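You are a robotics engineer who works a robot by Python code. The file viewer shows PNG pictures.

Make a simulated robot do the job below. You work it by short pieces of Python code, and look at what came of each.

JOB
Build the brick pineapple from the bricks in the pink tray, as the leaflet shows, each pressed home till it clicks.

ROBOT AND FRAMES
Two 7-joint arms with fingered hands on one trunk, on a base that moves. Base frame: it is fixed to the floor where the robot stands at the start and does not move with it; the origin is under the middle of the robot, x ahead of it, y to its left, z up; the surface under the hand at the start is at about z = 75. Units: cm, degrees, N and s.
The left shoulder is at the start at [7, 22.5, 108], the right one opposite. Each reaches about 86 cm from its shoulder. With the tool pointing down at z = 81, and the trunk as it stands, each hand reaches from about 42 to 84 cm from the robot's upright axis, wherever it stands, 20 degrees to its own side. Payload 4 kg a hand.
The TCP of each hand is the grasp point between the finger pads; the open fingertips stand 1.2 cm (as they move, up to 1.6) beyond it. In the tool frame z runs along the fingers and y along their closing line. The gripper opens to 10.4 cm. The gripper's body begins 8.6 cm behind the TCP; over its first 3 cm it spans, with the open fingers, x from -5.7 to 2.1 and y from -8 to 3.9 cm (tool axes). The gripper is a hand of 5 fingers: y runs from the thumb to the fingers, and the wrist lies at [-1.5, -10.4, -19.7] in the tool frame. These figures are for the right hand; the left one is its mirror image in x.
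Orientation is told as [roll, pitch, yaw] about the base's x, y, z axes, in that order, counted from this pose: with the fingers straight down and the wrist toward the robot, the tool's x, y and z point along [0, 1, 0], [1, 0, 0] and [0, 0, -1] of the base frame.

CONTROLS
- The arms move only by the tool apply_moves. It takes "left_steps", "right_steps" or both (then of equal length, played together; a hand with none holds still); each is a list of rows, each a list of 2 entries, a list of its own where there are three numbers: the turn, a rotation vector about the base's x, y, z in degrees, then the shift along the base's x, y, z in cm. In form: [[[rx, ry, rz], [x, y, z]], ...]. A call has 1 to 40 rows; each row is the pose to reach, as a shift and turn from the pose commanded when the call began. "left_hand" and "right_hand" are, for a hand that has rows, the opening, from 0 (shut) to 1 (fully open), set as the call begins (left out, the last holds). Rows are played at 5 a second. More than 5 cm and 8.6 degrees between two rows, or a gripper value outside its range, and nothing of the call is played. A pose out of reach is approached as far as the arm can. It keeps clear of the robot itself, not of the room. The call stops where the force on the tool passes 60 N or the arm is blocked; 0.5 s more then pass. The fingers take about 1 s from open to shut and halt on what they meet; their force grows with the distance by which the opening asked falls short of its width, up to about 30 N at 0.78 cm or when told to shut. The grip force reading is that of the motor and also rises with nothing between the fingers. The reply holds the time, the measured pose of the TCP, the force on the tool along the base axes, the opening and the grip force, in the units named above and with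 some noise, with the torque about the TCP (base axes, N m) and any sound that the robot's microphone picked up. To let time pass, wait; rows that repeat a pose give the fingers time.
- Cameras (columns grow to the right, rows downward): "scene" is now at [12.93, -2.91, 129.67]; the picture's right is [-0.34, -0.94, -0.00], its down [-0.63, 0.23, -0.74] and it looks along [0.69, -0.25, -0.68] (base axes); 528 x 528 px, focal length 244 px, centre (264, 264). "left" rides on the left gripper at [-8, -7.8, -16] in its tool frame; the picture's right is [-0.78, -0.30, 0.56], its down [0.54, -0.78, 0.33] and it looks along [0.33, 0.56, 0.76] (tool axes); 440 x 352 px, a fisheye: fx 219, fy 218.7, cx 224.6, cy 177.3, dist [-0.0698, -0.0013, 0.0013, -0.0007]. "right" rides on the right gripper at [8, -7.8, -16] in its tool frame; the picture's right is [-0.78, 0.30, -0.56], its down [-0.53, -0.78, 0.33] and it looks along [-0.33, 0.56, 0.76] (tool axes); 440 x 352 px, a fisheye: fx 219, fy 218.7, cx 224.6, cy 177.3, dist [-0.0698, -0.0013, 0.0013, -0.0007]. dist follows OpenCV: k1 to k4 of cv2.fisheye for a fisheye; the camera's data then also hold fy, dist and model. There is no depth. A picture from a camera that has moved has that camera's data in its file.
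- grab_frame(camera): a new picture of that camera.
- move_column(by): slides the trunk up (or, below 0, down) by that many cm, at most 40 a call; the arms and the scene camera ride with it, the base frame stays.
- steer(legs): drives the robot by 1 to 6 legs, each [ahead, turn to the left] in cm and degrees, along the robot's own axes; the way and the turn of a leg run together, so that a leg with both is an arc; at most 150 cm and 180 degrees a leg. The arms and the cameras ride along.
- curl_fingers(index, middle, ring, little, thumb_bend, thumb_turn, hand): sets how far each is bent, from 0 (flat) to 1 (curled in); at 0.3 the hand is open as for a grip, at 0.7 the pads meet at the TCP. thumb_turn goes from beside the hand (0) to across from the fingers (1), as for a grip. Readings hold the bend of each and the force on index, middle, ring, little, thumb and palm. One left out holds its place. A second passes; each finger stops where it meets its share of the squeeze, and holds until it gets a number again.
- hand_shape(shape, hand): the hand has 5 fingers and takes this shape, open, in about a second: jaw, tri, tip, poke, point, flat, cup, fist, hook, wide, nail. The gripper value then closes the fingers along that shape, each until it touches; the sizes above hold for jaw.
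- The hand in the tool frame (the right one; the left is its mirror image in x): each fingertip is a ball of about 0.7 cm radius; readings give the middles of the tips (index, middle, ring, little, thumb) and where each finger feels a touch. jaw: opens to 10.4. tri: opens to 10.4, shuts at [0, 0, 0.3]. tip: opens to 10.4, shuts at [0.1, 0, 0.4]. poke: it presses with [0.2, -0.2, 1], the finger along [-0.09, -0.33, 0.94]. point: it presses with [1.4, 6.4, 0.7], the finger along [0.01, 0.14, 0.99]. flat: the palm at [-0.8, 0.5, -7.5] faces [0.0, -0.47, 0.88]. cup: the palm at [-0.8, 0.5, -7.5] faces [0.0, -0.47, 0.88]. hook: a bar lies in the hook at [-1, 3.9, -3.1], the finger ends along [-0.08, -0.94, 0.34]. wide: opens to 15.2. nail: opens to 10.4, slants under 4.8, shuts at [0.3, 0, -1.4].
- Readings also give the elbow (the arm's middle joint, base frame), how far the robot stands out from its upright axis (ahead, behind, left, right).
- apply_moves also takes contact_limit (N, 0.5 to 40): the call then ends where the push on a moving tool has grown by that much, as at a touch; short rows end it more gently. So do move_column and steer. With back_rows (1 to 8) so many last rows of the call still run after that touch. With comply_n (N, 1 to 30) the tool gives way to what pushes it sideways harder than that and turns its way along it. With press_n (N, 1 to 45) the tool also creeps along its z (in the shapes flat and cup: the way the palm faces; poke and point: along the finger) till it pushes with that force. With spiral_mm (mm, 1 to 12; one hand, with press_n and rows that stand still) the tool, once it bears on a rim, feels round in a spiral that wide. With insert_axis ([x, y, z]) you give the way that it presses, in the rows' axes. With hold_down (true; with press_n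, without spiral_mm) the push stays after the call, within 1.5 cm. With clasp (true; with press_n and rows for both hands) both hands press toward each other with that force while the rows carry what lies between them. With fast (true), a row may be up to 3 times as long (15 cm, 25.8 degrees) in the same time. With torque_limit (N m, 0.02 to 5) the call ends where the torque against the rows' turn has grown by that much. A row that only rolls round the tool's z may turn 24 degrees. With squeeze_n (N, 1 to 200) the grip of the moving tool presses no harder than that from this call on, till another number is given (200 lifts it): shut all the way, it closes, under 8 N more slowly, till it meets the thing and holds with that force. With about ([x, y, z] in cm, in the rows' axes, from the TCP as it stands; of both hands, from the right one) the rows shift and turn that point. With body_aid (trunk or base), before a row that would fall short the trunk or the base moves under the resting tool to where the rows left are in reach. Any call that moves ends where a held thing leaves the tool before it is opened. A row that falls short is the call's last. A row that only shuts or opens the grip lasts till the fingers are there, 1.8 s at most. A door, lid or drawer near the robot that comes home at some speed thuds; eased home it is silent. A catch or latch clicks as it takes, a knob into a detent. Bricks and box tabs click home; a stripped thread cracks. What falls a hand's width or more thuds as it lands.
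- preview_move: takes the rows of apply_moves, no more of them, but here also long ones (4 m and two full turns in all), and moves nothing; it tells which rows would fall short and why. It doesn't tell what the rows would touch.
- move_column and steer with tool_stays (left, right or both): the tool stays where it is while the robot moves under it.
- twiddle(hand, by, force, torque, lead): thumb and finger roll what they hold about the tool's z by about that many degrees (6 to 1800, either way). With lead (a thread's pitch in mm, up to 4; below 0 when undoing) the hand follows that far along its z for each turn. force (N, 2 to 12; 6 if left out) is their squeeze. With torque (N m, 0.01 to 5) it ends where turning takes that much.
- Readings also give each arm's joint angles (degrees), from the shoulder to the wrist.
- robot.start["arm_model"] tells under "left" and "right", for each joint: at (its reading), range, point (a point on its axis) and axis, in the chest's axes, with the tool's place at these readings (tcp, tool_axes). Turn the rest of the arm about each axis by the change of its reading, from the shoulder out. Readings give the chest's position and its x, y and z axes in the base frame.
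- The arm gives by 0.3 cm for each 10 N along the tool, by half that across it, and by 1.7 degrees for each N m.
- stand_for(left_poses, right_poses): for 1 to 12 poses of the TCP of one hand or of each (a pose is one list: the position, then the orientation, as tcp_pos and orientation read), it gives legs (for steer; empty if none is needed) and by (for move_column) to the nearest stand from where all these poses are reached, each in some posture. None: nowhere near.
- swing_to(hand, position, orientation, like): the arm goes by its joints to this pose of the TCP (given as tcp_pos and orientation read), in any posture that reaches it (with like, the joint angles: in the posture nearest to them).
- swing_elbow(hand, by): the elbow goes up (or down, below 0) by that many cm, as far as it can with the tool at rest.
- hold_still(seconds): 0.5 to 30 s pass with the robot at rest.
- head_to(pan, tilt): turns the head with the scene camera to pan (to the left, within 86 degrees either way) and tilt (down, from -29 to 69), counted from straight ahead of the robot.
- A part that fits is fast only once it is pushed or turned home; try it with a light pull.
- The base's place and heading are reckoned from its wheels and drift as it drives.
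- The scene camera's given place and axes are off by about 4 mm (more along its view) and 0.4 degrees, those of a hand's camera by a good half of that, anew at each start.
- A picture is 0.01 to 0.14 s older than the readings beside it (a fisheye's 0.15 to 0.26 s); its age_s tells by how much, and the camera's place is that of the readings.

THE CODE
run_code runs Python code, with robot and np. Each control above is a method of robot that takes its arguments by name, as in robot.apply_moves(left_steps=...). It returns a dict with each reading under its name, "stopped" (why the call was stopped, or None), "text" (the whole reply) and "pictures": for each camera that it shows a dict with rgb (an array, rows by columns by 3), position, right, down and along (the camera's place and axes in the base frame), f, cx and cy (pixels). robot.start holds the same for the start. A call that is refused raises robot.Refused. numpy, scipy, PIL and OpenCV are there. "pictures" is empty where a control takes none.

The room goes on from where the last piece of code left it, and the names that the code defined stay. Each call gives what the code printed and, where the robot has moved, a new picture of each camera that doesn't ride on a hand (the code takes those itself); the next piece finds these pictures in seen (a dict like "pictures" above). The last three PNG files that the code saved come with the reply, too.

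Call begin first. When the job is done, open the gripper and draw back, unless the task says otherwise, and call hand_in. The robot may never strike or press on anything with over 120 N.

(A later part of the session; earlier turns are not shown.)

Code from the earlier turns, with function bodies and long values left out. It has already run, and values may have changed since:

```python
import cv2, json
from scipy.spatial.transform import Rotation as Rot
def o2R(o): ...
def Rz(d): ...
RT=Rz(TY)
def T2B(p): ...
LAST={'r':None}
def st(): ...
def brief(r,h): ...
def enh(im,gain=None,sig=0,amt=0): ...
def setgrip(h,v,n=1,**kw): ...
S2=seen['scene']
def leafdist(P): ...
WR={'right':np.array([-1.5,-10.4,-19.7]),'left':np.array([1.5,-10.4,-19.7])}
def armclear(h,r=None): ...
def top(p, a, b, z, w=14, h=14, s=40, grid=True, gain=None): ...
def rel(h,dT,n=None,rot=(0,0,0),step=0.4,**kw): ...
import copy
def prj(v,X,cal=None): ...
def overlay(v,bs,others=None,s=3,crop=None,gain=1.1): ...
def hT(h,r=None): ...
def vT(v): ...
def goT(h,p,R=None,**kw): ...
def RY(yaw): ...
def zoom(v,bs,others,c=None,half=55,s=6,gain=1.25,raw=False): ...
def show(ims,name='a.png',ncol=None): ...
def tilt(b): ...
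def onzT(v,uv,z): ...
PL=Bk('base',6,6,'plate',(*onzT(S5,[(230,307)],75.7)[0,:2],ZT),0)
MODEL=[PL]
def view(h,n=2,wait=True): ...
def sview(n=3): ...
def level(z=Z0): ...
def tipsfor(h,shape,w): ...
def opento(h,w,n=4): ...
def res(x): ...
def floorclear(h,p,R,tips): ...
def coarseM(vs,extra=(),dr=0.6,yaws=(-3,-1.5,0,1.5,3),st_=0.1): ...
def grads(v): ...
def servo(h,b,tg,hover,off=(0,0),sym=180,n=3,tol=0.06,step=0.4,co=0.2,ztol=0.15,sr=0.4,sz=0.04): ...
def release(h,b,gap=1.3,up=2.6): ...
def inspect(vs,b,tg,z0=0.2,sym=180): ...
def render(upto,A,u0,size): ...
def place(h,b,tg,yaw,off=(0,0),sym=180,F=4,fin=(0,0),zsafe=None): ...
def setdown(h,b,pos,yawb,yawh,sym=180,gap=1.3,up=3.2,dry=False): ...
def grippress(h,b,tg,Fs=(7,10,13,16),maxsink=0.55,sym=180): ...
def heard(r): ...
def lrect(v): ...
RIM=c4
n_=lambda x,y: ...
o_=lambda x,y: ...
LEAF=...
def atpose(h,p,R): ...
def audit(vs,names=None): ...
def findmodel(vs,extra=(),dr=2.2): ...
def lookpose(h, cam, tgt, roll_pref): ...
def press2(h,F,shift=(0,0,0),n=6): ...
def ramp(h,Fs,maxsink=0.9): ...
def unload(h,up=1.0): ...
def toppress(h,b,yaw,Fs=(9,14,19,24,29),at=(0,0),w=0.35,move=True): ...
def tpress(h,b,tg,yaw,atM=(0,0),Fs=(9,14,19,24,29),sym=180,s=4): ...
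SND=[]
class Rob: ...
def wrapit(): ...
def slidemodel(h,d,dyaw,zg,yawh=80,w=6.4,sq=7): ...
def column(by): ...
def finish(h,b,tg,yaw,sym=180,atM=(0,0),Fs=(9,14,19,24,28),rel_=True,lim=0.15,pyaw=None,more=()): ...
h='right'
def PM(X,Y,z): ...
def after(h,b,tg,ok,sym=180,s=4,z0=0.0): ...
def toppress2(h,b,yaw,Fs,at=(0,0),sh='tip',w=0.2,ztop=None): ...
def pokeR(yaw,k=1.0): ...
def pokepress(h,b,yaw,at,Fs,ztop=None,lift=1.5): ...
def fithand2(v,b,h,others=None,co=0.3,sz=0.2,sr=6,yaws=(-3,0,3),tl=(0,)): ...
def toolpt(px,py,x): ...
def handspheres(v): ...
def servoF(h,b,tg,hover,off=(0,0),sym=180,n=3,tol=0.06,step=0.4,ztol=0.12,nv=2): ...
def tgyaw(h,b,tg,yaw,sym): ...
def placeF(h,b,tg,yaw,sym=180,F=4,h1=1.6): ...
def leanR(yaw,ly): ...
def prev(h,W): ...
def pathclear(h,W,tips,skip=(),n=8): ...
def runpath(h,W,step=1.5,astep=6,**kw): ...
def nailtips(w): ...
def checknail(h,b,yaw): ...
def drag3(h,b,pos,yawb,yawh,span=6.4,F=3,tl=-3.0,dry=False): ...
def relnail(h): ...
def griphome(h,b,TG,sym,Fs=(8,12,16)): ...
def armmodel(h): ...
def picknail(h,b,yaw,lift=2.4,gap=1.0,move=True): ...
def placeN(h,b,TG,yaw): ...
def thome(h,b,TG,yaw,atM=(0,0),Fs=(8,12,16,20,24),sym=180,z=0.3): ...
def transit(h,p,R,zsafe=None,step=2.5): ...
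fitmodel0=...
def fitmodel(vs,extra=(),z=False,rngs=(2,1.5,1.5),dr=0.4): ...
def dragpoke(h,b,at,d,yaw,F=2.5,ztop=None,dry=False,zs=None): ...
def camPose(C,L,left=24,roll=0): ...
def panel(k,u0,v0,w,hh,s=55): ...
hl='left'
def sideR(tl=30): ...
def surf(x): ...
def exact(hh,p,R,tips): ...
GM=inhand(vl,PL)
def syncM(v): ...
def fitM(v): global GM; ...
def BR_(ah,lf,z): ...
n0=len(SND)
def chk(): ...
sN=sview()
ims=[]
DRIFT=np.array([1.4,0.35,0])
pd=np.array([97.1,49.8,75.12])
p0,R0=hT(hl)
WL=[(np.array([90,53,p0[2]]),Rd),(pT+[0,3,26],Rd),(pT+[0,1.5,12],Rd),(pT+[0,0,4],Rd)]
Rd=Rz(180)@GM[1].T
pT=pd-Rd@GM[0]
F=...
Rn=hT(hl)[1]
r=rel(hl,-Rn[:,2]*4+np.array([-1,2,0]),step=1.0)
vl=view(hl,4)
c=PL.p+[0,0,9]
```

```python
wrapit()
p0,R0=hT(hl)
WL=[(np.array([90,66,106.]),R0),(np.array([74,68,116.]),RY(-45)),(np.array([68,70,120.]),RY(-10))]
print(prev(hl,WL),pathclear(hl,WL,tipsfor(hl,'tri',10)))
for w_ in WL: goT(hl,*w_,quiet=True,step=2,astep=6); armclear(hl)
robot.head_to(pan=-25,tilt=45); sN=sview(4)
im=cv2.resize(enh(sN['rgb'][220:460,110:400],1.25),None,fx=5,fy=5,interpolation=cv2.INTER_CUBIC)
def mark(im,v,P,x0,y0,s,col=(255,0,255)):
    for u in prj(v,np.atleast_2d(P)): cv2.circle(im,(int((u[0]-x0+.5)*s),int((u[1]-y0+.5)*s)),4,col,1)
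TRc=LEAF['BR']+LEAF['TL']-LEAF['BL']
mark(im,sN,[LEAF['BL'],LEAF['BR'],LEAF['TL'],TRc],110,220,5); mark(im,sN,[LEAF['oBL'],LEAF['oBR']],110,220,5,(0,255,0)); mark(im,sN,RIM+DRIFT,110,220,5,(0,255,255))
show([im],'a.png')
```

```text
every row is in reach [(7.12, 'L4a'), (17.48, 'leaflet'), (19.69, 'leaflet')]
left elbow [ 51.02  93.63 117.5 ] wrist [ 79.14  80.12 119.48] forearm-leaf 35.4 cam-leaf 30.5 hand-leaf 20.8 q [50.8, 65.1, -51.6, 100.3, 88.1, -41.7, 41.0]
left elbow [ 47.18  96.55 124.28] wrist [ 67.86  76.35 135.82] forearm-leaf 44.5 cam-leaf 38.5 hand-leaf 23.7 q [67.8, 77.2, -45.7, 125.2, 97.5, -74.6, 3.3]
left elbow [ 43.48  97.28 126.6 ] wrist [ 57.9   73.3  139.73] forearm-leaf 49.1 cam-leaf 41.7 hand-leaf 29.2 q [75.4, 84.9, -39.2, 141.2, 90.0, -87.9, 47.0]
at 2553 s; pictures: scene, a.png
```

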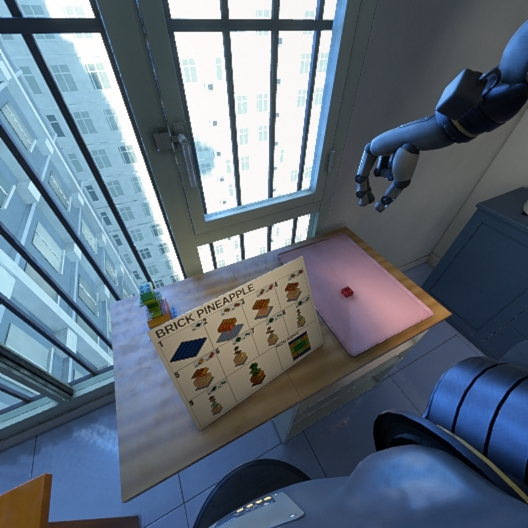

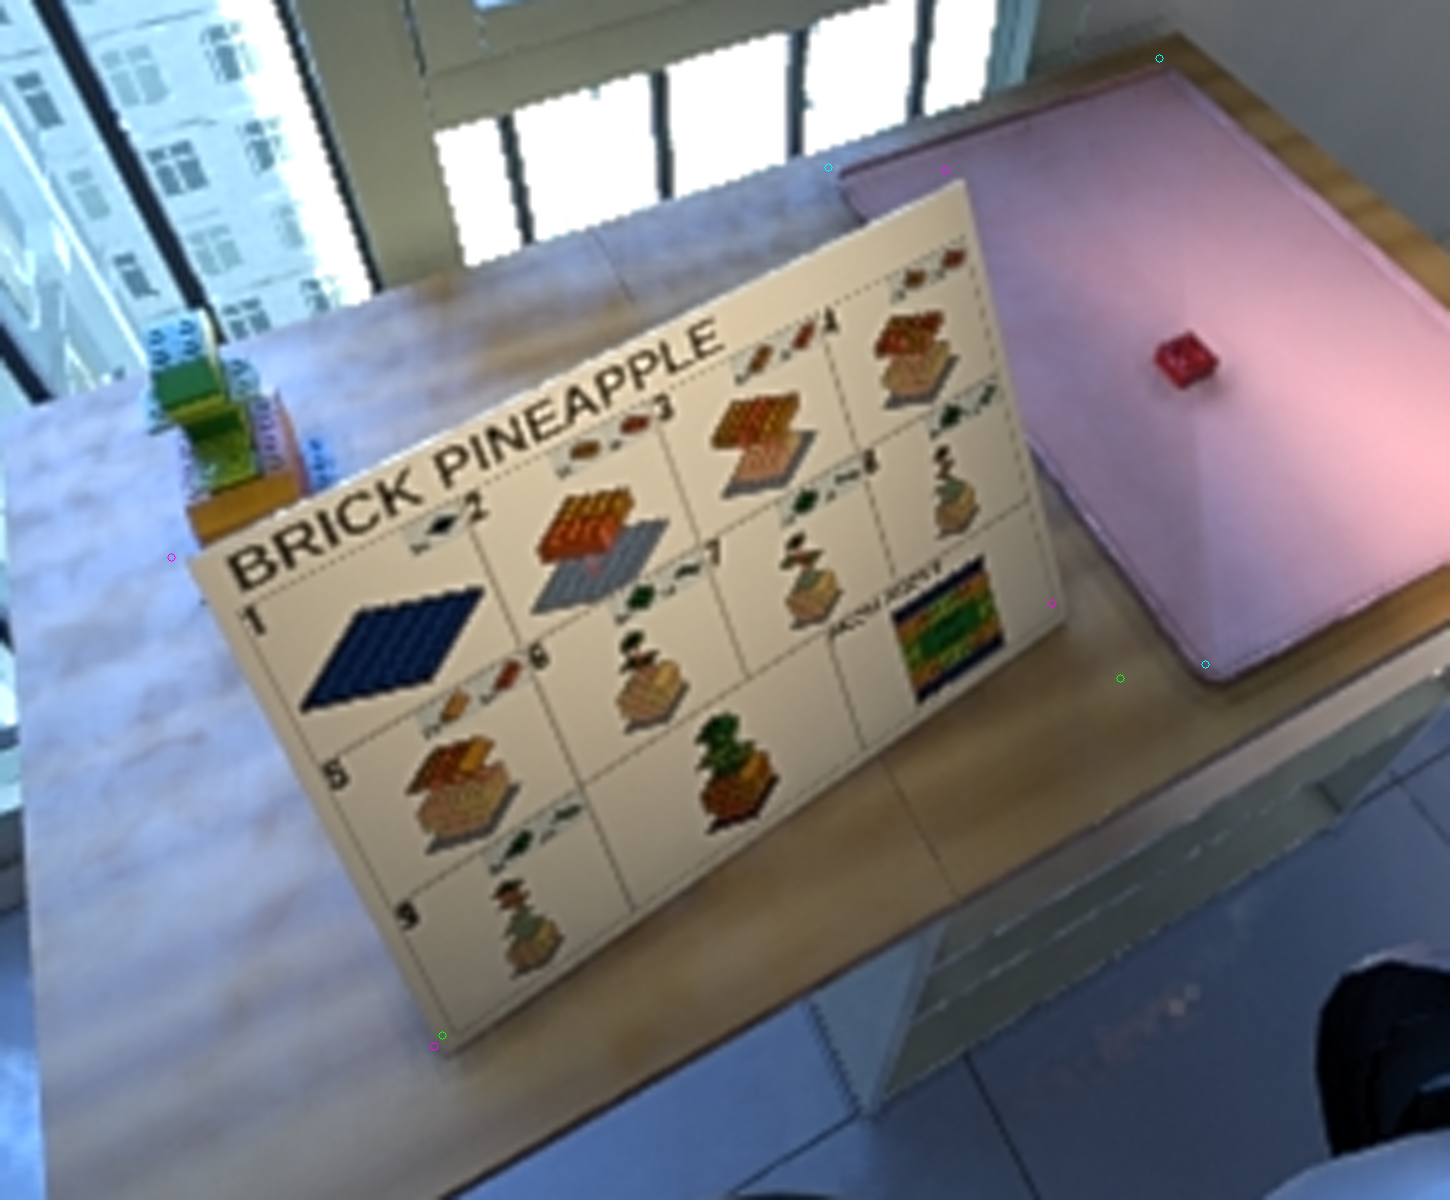

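```python
def zp(px,py): return (110+px/5-0.5,220+py/5-0.5)
cur=dict(BL=onzT(sN,[zp(448,1052)],75.3)[0],BR=onzT(sN,[zp(1068,623)],75.3)[0],TL=onzT(sN,[zp(186,563)],101.6)[0],TR=onzT(sN,[zp(963,179)],101.6)[0],
         edge1=onzT(sN,[zp(440,1198)],75.1)[0],seam=onzT(sN,[zp(958,905)],75.1)[0],edge2=onzT(sN,[zp(1450,628)],75.1)[0],trayFL=onzT(sN,[zp(1212,688)],76.3)[0],trayBL=onzT(sN,[zp(836,175)],76.3)[0],R2=onzT(sN,[zp(1186,352)],77.4)[0])
for k,x in cur.items(): print(k,x.round(1))
s0=dict(robot.start['pictures']['scene']); s0['cam']='scene'
def z0(px,py): return (px/2.5-0.5,py/2.5-0.5)
org=dict(BL=onzT(s0,[z0(278,724)],75.3)[0],BR=onzT(s0,[z0(636,725)],75.3)[0],TR=onzT(s0,[z0(634,458)],101.6)[0],edge1=onzT(s0,[z0(140,766)],75.1)[0],seam=onzT(s0,[z0(496,763)],75.1)[0],edge2=onzT(s0,[z0(1041,759)],75.1)[0],
   trayFL=onzT(s0,[z0(671,737)],76.3)[0],trayBL=onzT(s0,[z0(667,514)],76.3)[0],R2=onzT(s0,[z0(770,615)],77.4)[0])
print('start'); 
for k,x in org.items(): print(k,x.round(1))
```

```text
BL [62.5 46.8 75.3]
BR [68.1  5.4 75.3]
TL [ 77.3  49.1 101.6]
TR [ 83.4   7.3 101.6]
edge1 [57.1 48.7 75.1]
seam [57.3 20.2 75.1]
edge2 [ 57.5 -16.4  75.1]
trayFL [60.6  0.4 76.3]
trayBL [110.1  -0.   76.3]
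R2 [ 81.2 -14.   77.4]
start
BL [61.7 45.4 75.3]
BR [61.1  3.1 75.3]
TR [ 75.8   2.9 101.6]
edge1 [55.9 58.1 75.1]
seam [55.9 18.7 75.1]
edge2 [ 55.7 -42.9  75.1]
trayFL [58.4 -1.  76.3]
trayBL [108.9  -1.7  76.3]
R2 [ 79.2 -15.3  77.4]
at 2553 s; pictures: none, as the robot has not moved
```

```python
wrapit()
LEAF.update(BL=cur['BL'],BR=cur['BR'],TL=cur['BL']+cur['TR']-cur['BR'])
u_=(cur['BR']-cur['BL']); u_/=np.linalg.norm(u_); v_=cur['TR']-cur['BR']; v_-=u_*(v_@u_); v_/=np.linalg.norm(v_); n_=np.cross(u_,v_); print(u_,v_,n_)
Rp=np.c_[v_,-n_,-u_]; pp=cur['BR']+v_*11-u_*1.2-n_*0.15
print(pp,'wrist',pp+Rp@WR[h],'floor',floorclear(h,pp,Rp,tipsfor(h,'tri',4)))
p0,R0=hT(h); print(p0,st()['right_joint angles'])
Rm=Rot.from_rotvec(Rot.from_matrix(Rp@R0.T).as_rotvec()*0.5).as_matrix()@R0
Q=Rz(-8.3); c_=np.array([62.6,42,0]); pe=c_+Q@(pp-c_)
W=[(np.array([76,-10,108.]),Rm),(pp+u_*9+[0,0,5],Rp),(pp+u_*4.5,Rp),(pp,Rp),(pe,Q@Rp)]
print(prev(h,W))
im=top(vl,82,22,75.4,w=50,h=24,s=24,gain=1.4)
show([im],'a.png')
```

```text
[ 0.13 -0.99  0.  ] [0.5  0.07 0.86] [-0.85 -0.12  0.51]
[73.57  7.35 84.71] wrist [ 66.57 -13.48  88.68] floor 2.64
[ 68.55   5.9  126.03] [136.2, 90.2, -93.0, 125.3, 98.7, -92.0, 27.5]
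every row is in reach
at 2556 s; pictures: scene, a.png
```

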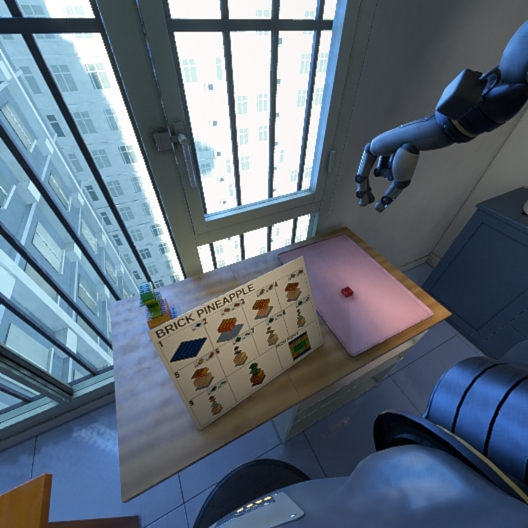

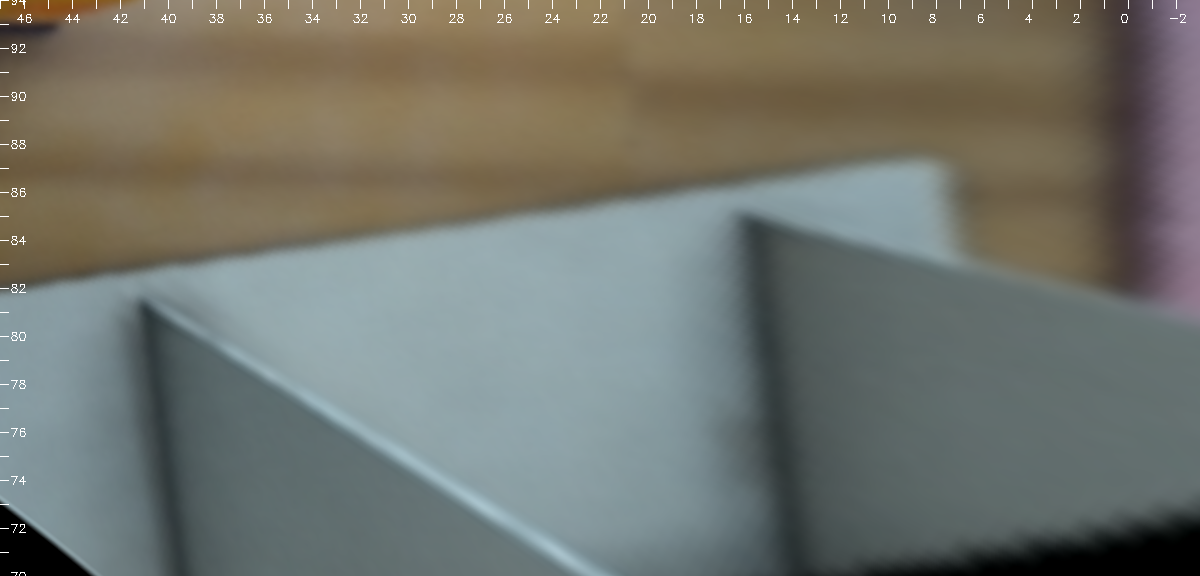

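```python
wrapit()
def R2o(Rb):
    return Rot.from_matrix(Rb@o2R([0,0,0]).T).as_euler('xyz',degrees=True)
Rq=RY(20); ob=R2o(RT@Rq); print(ob,np.abs(o2R(ob)-RT@Rq).max())
r=robot.swing_to(hand=h,position=list(map(float,T2B([76,-14,112]))),orientation=list(map(float,ob)),like=[35,60,-50,110,50,-70,30]); LAST['r']=r; print(r['stopped']); armclear(h); print(hT(h)[0])
opento(h,4.5,5)
pp=cur['BR']+v_*13-u_*1.2-n_*0.15
p0,R0=hT(h); Rm=Rot.from_rotvec(Rot.from_matrix(Rp@R0.T).as_rotvec()*0.5).as_matrix()@R0
pe=c_+Q@(pp-c_)
W=[(np.array([76,-10,102.]),Rm),(pp+u_*10+[0,0,4],Rp),(pp+u_*5,Rp),(pp,Rp),(pe,Q@Rp)]
print(prev(h,W),pathclear(h,W[:3],tipsfor(h,'tri',4.5)))
```

```text
[0.  0.  0.7] 1.1102230246251565e-16
None
right elbow [ 36.38 -13.33 127.77] wrist [ 66.73 -18.92 131.73] forearm-leaf 43.3 cam-leaf 35.7 hand-leaf 24.8 q [83.1, 95.6, -75.4, 89.0, 108.1, -65.0, -29.8]
[ 75.95 -13.95 112.01]
every row is in reach [(15.69, 'leaflet'), (6.7, 'R2'), (3.78, 'leaflet')]
at 2563 s; pictures: scene
```

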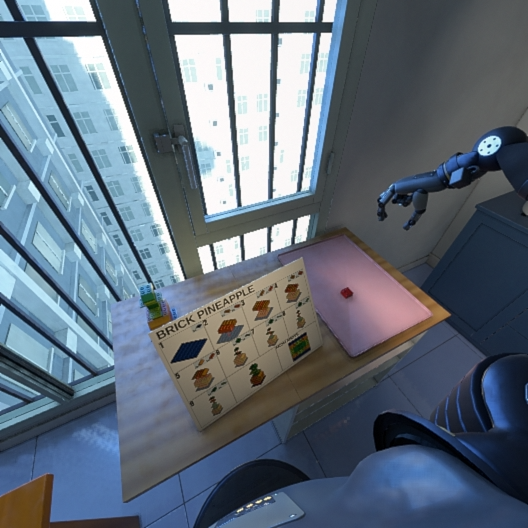

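```python
wrapit()
column(-8); armclear(h); armclear(hl)
print(prev(h,W))
for w_ in W[:3]:
    goT(h,*w_,quiet=True,step=1.5,astep=5,contact_limit=5); armclear(h); atpose(h,*w_)
vr=view(h,3)
im=cv2.resize(enh(vr['rgb'],1.1),None,fx=3,fy=3,interpolation=cv2.INTER_CUBIC)
mark(im,vr,[cur['BR']+v_*t for t in np.arange(0,31,1.5)],0,0,3)
mark(im,vr,[cur['BR']-u_*t for t in np.arange(0,31,1.5)],0,0,3,(0,255,0))
show([im],'a.png')
```

```text
chest 118.93
right elbow [ 36.44 -13.3  119.68] wrist [ 66.79 -18.92 123.77] forearm-leaf 38.1 cam-leaf 30.2 hand-leaf 22.4 q [82.7, 95.6, -75.0, 89.1, 108.2, -64.9, -29.8]
left elbow [ 43.3   97.58 118.97] wrist [ 57.88  73.32 131.61] forearm-leaf 43.7 cam-leaf 35.7 hand-leaf 25.6 q [67.8, 84.7, -32.7, 141.7, 89.1, -87.7, 46.9]
every row is in reach
right elbow [ 41.95 -13.34 118.21] wrist [ 70.74 -25.57 117.04] forearm-leaf 38.4 cam-leaf 31.5 hand-leaf 18.2 q [75.8, 85.3, -77.6, 65.5, 135.5, -80.1, -13.0]
right elbow [ 43.93 -11.16 109.14] wrist [ 68.8  -23.4   94.39] forearm-leaf 30.9 cam-leaf 26.7 hand-leaf 9.1 q [27.7, 72.0, -52.5, 56.1, 164.9, -79.1, -1.4]
right elbow [ 41.99  -9.91 104.78] wrist [ 68.48 -18.32  90.31] forearm-leaf 25.5 cam-leaf 21.1 hand-leaf 3.7 q [10.7, 65.7, -31.4, 64.3, 153.9, -72.1, 2.1]
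at 2581 s; pictures: scene, a.png
```

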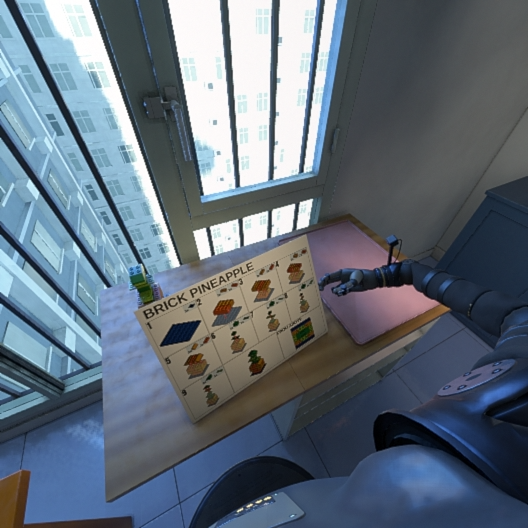

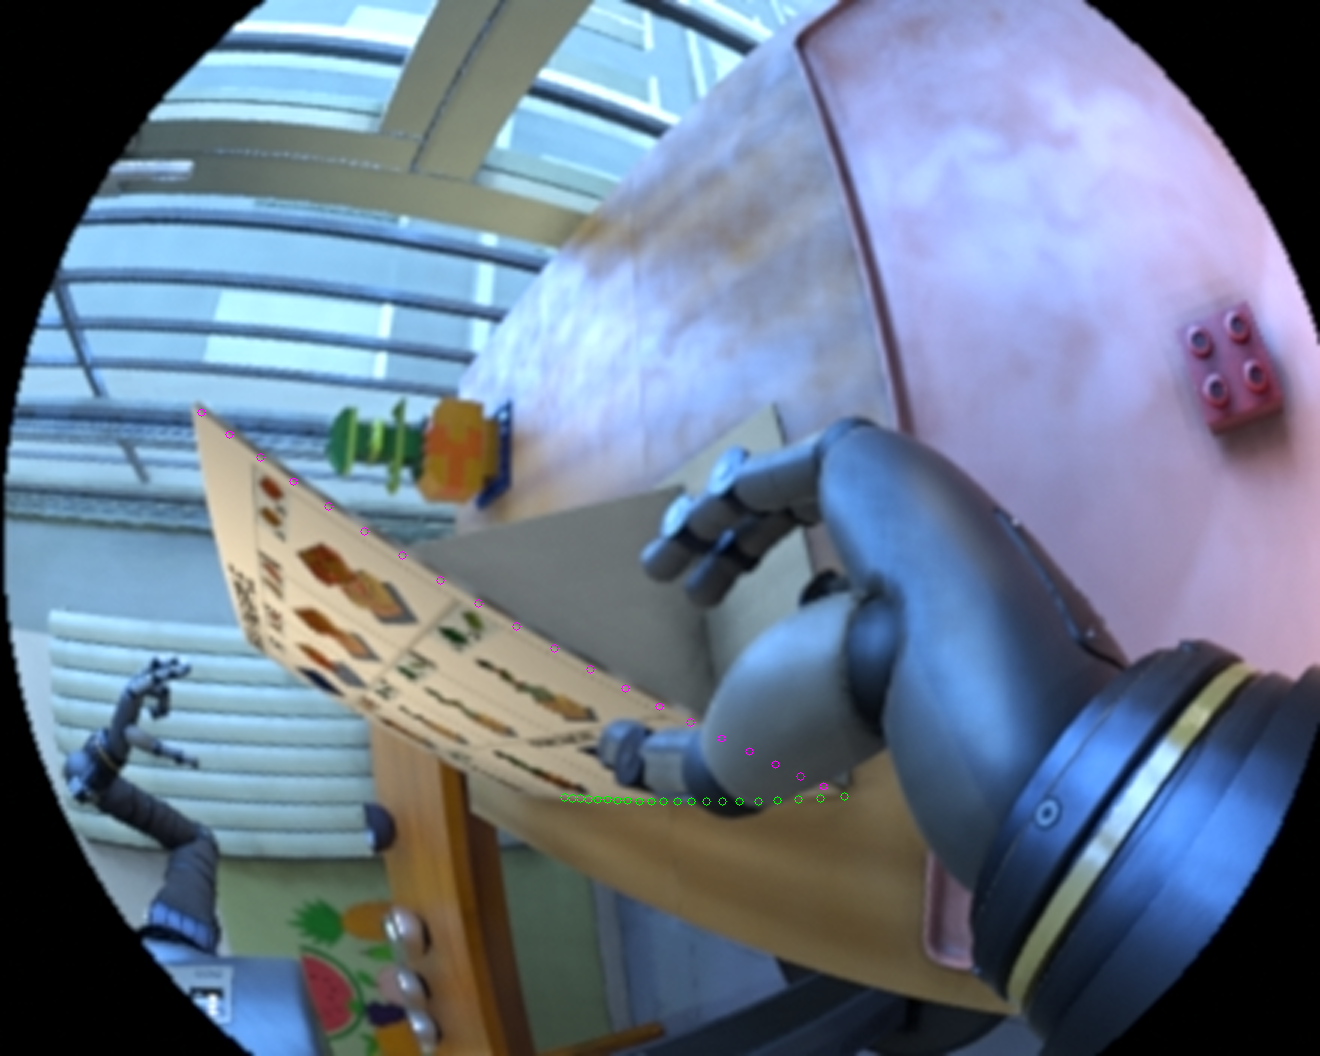

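```python
wrapit(); n0=len(SND)
r=goT(h,pp,Rp,quiet=True,step=0.5,contact_limit=3); brief(r,h); assert not r['stopped']
r=setgrip(h,0.0,9,squeeze_n=6); print(r['right_width'],r['right_finger forces'],r.get('right_touch'),r['right_contact_force'])
p0,R0=hT(h); print(p0-pp)
N=18; rows=[]
for i in range(1,N+1):
    a=-8.0*i/N; q=c_+Rz(a)@(p0-c_)
    rows.append([[0,0,a],list(map(float,T2B(q-p0)))])
print(robot.preview_move(right_steps=rows)['text'].split('\n')[0])
r=robot.apply_moves(right_steps=rows[:9],contact_limit=8); LAST['r']=r; brief(r,h); print(r['right_finger forces'],r.get('right_touch'))
sM=sview(3); vr=view(h,2)
im=cv2.resize(enh(sM['rgb'][200:440,110:400],1.25),None,fx=3,fy=3,interpolation=cv2.INTER_CUBIC)
oB=[np.array([63.2,46.8,75.3]),np.array([62.8,4.5,75.3]),np.array([77.5,4.3,101.6]),np.array([77.9,46.6,101.6])]
mark(im,sM,oB,110,200,3,(0,255,0)); mark(im,sM,[cur[k] for k in ('BL','BR','TL','TR')],110,200,3)
show([im,cv2.resize(enh(vr['rgb'],1.1),None,fx=2,fy=2)],'a.png')
```

```text
right T [74.46  7.63 86.58] o [89.9, 30.3, -11.7] F [0.3, -0.3, 0.6] w 4.12 stop None {}
0.0 [6.2, 1.2, 0.0, 0.1, 6.8, 0.1] [[0.89, 0.07, 0.53], [-0.92, 0.15, 0.26], None, None, [0.07, -0.19, 0.43]] [-0.5, -0.9, 0.2]
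[-0.12 -0.03 -0.02]
every row is in reach
right T [71.96  6.86 86.51] o [89.9, 30.9, -15.7] F [0.8, 1.2, 0.6] w 0.0 stop None {}
[5.6, 1.0, 0.0, 0.1, 6.5, 0.0] [[0.92, 0.08, 0.53], [-0.92, 0.23, 0.37], None, None, [0.04, -0.17, 0.44]]
at 2593 s; pictures: scene, a.png
```

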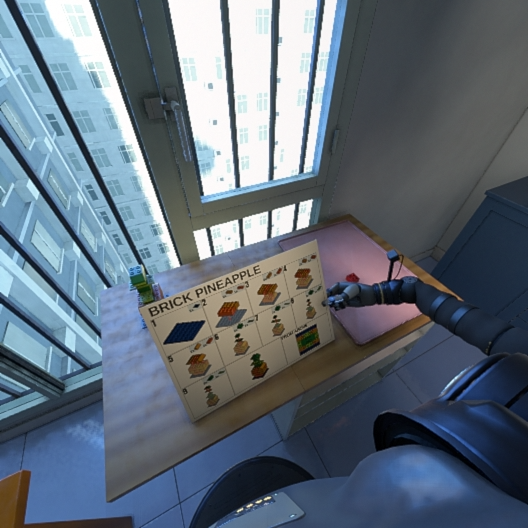

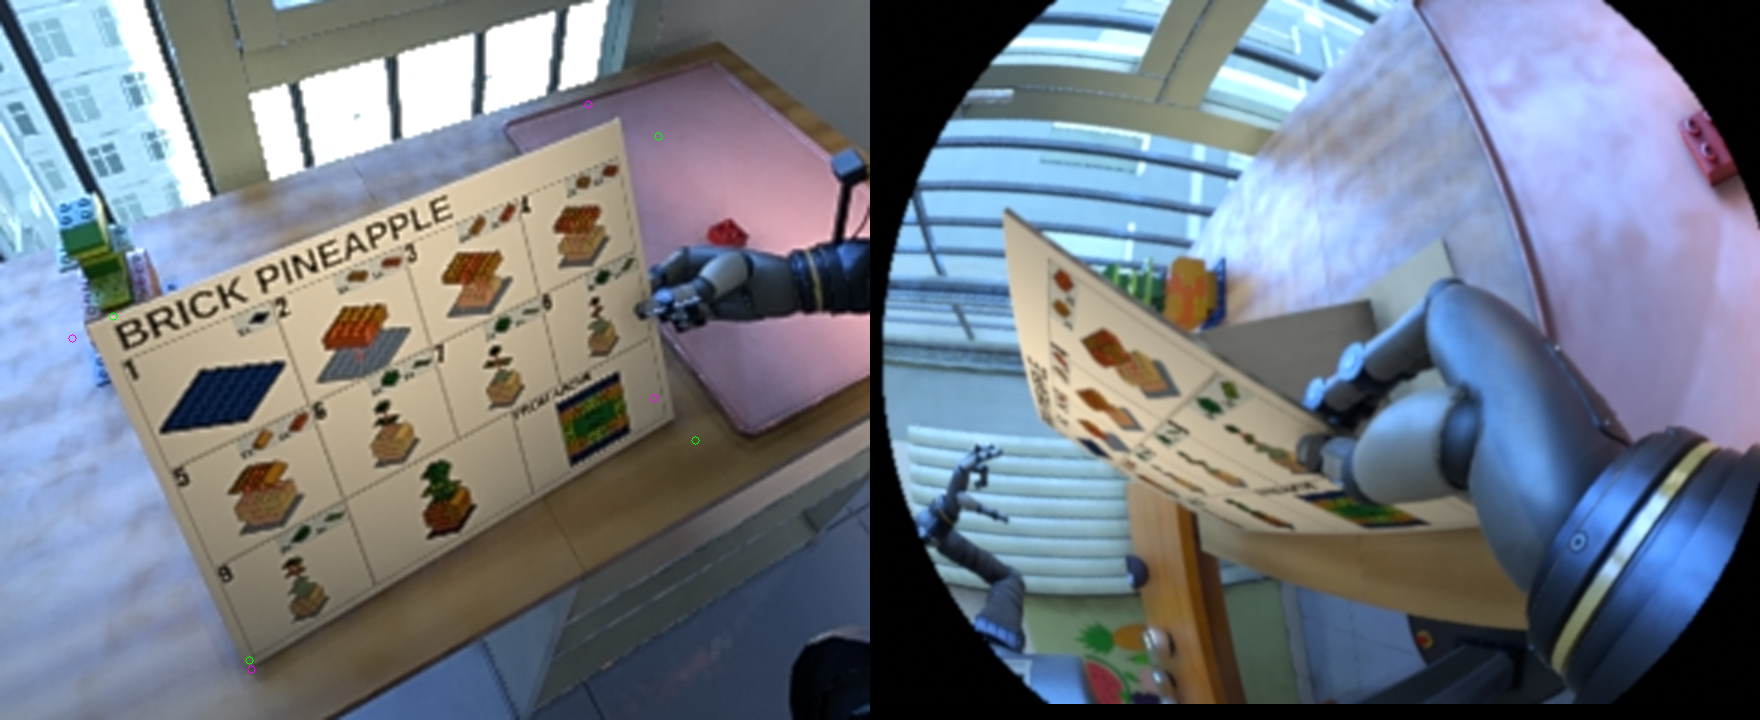

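```python
wrapit()
p1,R1=hT(h); rows=[]
for i in range(1,10):
    a=-4.3*i/9; q=c_+Rz(a)@(p1-c_); rows.append([[0,0,a],list(map(float,T2B(q-p1)))])
r=robot.apply_moves(right_steps=rows,contact_limit=8); LAST['r']=r; brief(r,h)
r=setgrip(h,4.5/10.4,7); print(r['right_finger forces'])
Rn=hT(h)[1]; r=rel(h,-Rn[:,2]*7,step=0.6,contact_limit=4); brief(r,h); armclear(h)
sM=sview(4)
im=cv2.resize(enh(sM['rgb'][200:440,110:400],1.25),None,fx=4,fy=4,interpolation=cv2.INTER_CUBIC)
mark(im,sM,oB,110,200,4,(0,255,0)); print(SND[n0:])
show([im],'a.png')
```

```text
right T [69.28  6.23 86.39] o [89.7, 30.6, -20.0] F [0.6, -1.0, 0.1] w 0.0 stop None {}
[0.0, 0.0, 0.0, 0.0, 0.1, 0.0]
right T [69.34 -0.89 86.43] o [89.8, 30.4, -20.0] F [-0.9, -0.4, -1.0] w 4.48 stop None {}
right elbow [ 33.05  -8.37 101.85] wrist [ 59.41 -20.48  90.46] forearm-leaf 30.4 cam-leaf 26.4 hand-leaf 8.3 q [-21.7, 57.1, 11.9, 74.0, 139.3, -73.2, 9.6]
[]
at 2605 s; pictures: scene, a.png
```

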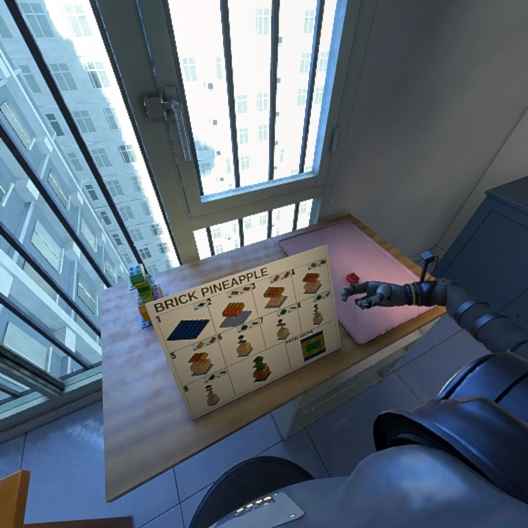

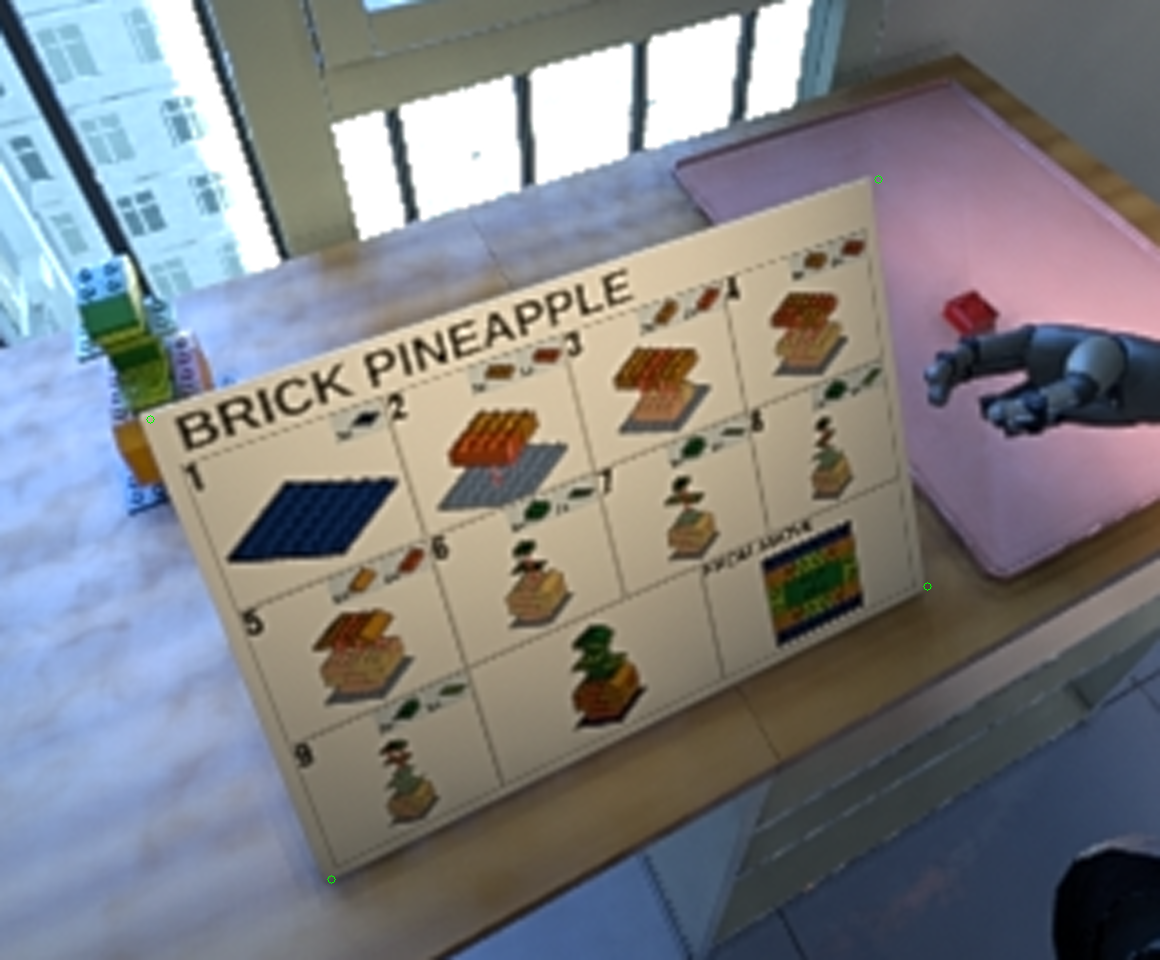

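```python
wrapit()
LEAF.update(BL=oB[0],BR=oB[1],TL=oB[3])
p0,R0=hT(h); Rm=Rot.from_rotvec(Rot.from_matrix(RY(20)@R0.T).as_rotvec()*0.5).as_matrix()@R0
W=[(p0+[-1,-4,8],R0),(np.array([68,-9,104.]),Rm),(np.array([66,-10,112.]),RY(10))]
print(prev(h,W),pathclear(h,W,tipsfor(h,'tri',4.5)))
for w_ in W: goT(h,*w_,quiet=True,step=1.5,astep=5,contact_limit=5); armclear(h)
setgrip(h,1.0,5,squeeze_n=200)
Rl=sideR(48); pl=PL.p+[0,0,6]-Rl[:,2]*15+[-1,2,0]
WL=[(np.array([80,70,110.]),RY(-45)),(pl+[-2,3,8],Rl),(pl,Rl)]
print(prev(hl,WL),pathclear(hl,WL,tipsfor(hl,'tri',10)))
for w_ in WL: goT(hl,*w_,quiet=True,step=2,astep=5,contact_limit=5)
armclear(hl)
vl=view(hl,6); print(fitmodel0([vl],[],z=True,dr=0.4),PL.p,PL.yaw,tilt(PL)); audit([vl])
c=PL.p+[0,0,9]; im=zoom(vl,MODEL,MODEL,c=c,half=80,s=5,raw=True,gain=1.5); im2=zoom(vl,MODEL,MODEL,c=c,half=80,s=5,gain=1.5)
for w_ in [WL[1],WL[0],(np.array([70,72,113.]),RY(-10))]: goT(hl,*w_,quiet=True,step=2,astep=5,contact_limit=5)
armclear(hl); setgrip(hl,1.0,3,squeeze_n=200)
robot.head_to(pan=-8,tilt=40); r=robot.hold_still(seconds=2); print(SND[-2:],hT(h,r)[0],hT(hl,r)[0],r['left_width'],r['right_width'])
show([im,im2],'a.png')
```

```text
every row is in reach [(5.44, 'leaflet'), (8.95, 'leaflet'), (13.79, 'leaflet')]
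right elbow [ 31.47  -9.68 105.1 ] wrist [ 58.33 -24.35  98.53] forearm-leaf 32.5 cam-leaf 27.9 hand-leaf 10.2 q [-30.4, 61.7, 27.8, 77.0, 140.9, -79.1, 17.3]
right elbow [ 33.48 -12.15 110.9 ] wrist [ 61.14 -24.4  118.6 ] forearm-leaf 37.1 cam-leaf 31.2 hand-leaf 16.3 q [-34.6, 71.7, 53.5, 85.1, 118.4, -88.5, 1.4]
right elbow [ 33.32 -11.82 110.24] wrist [ 56.06 -13.34 131.84] forearm-leaf 40.6 cam-leaf 34.5 hand-leaf 21.2 q [-31.2, 70.1, 73.6, 110.6, 91.0, -96.9, -6.2]
every row is in reach [(20.49, 'leaflet'), (13.49, 'GSa'), (8.42, 'L4a')]
left elbow [ 57.03  87.34 103.42] wrist [ 85.79  76.14 105.78] forearm-leaf 30.9 cam-leaf 23.9 hand-leaf 25.2 q [46.3, 46.1, -44.4, 83.7, 79.4, -45.7, 31.9]
((0.41, 1079), array([ 0.01, -0.04,  0.06]), -0.17) [97.3  49.76 75.17] 179.91092706585843 [-0.  0.]
base (np.float64(0.28), 99) [ 0.07 -0.1   0.15] [0.36 0.48] -0.6
O4a (np.float64(0.12), 49) [-0.13  0.08 -0.03] [-0.34  0.15] -0.7
O4b (np.float64(0.12), 26) [0.02 0.02 0.01] [-0.01  0.01] 0.5
Y4b (np.float64(0.11), 61) [-0.05  0.04 -0.01] [-0.07 -0.35] 0.5
Y4c (np.float64(0.12), 40) [-0.01 -0.01  0.01] [0.08 0.03] 0.6
O3b (np.float64(0.18), 46) [0.01 0.01 0.01] [-0.08  0.06] 0.3
Y3a (np.float64(0.24), 45) [ 0.23 -0.06  0.06] [ 0.05 -0.2 ] -0.8
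O3a (np.float64(0.17), 22) [ 0.15 -0.18 -0.06] [0.01 0.17] 3.4
O4c (np.float64(0.36), 47) [0.02 0.01 0.02] [ 0.17 -0.02] 0.5
YSa (np.float64(0.23), 72) [-0.1  -0.04  0.05] [-0.18 -0.37] 1.1
YSb (np.float64(0.42), 55) [ 0.04  0.01 -0.04] [0.34 0.49] -1.4
GP (np.float64(0.1), 31) [-0.02 -0.   -0.06] [-0.02  0.15] -0.9
G2a (np.float64(0.23), 33) [ 0.03  0.02 -0.04] [-0.08  0.05] -0.9
L6 (np.float64(0.12), 97) [-0.04  0.04 -0.09] [ 0.62 -0.24] 0.1
G2b (np.float64(0.3), 23) [ 0.01 -0.02 -0.03] [ 0.05 -0.2 ] 2.7
L4a (np.float64(0.21), 48) [ 0.06 -0.08  0.02] [0.23 0.17] -0.8
G2c (np.float64(0.11), 37) [ 0.    0.06 -0.07] [-0.25 -0.15] 0.9
L4b (np.float64(0.21), 74) [-0.06 -0.04  0.06] [ 0.55 -0.35] 0.2
GSa (np.float64(0.2), 65) [ 0.02 -0.04  0.02] [-0.5  -0.39] 0.8
GSb (np.float64(0.39), 86) [ 0.08 -0.03  0.03] [0.17 0.96] 0.8
left elbow [ 43.37  97.62 118.61] wrist [ 59.93  75.32 132.63] forearm-leaf 45.9 cam-leaf 37.3 hand-leaf 29.0 q [66.9, 84.6, -32.0, 136.1, 89.2, -88.0, 41.2]
[(2221.2, 'apply_moves', 'click'), (2264.5, 'apply_moves', 'click')] [ 65.95 -10.05 112.14] [ 70.    72.07 112.94] 9.56 9.63
at 2669 s; pictures: scene, a.png
```

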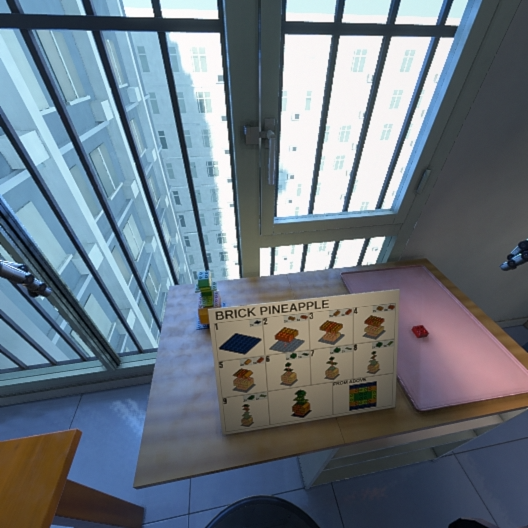

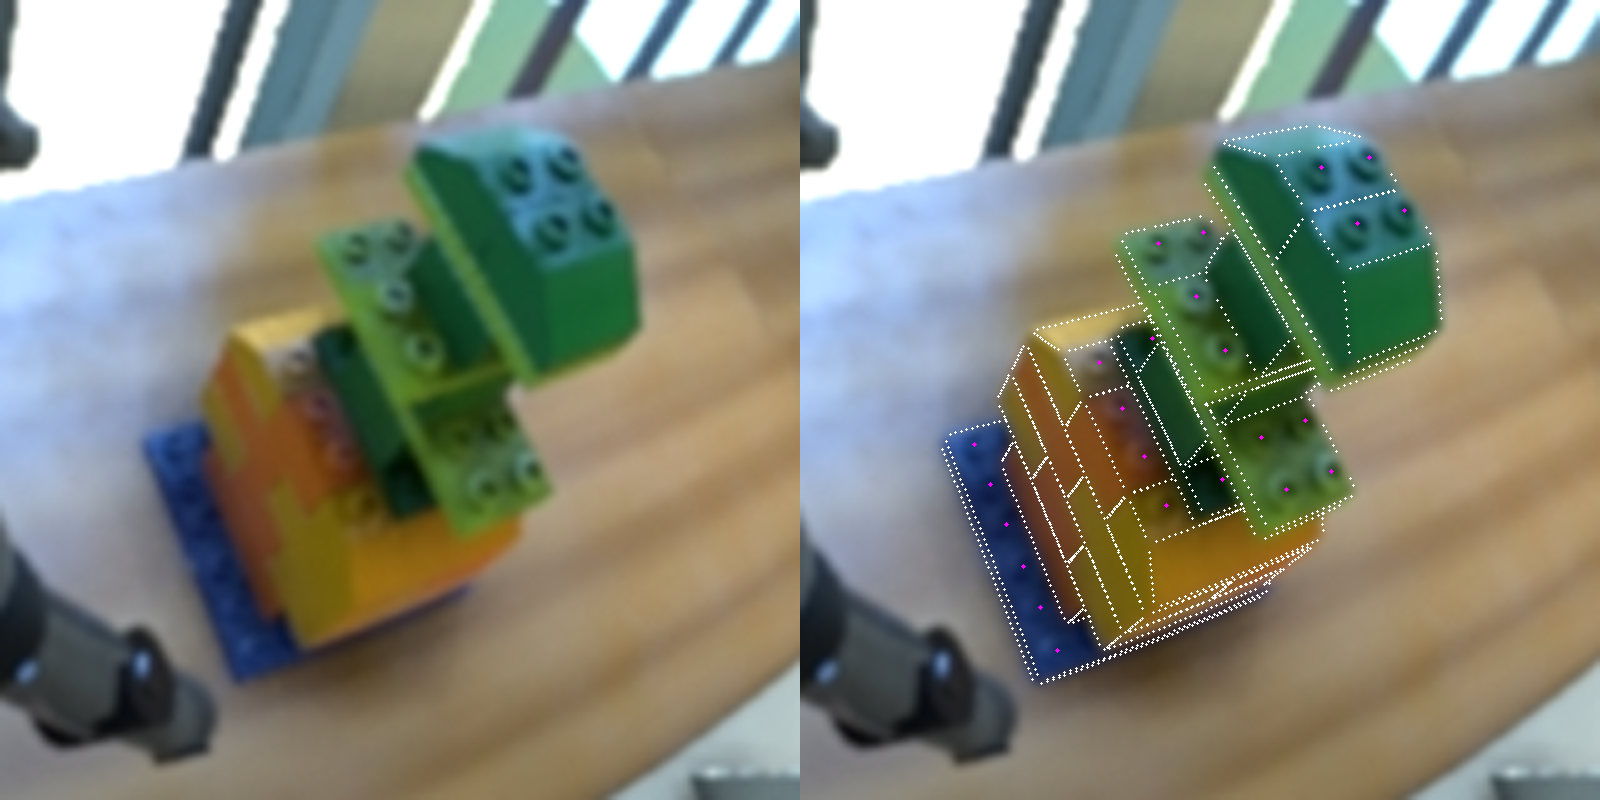

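Request:
hand_in()

```text
Handed in.
```

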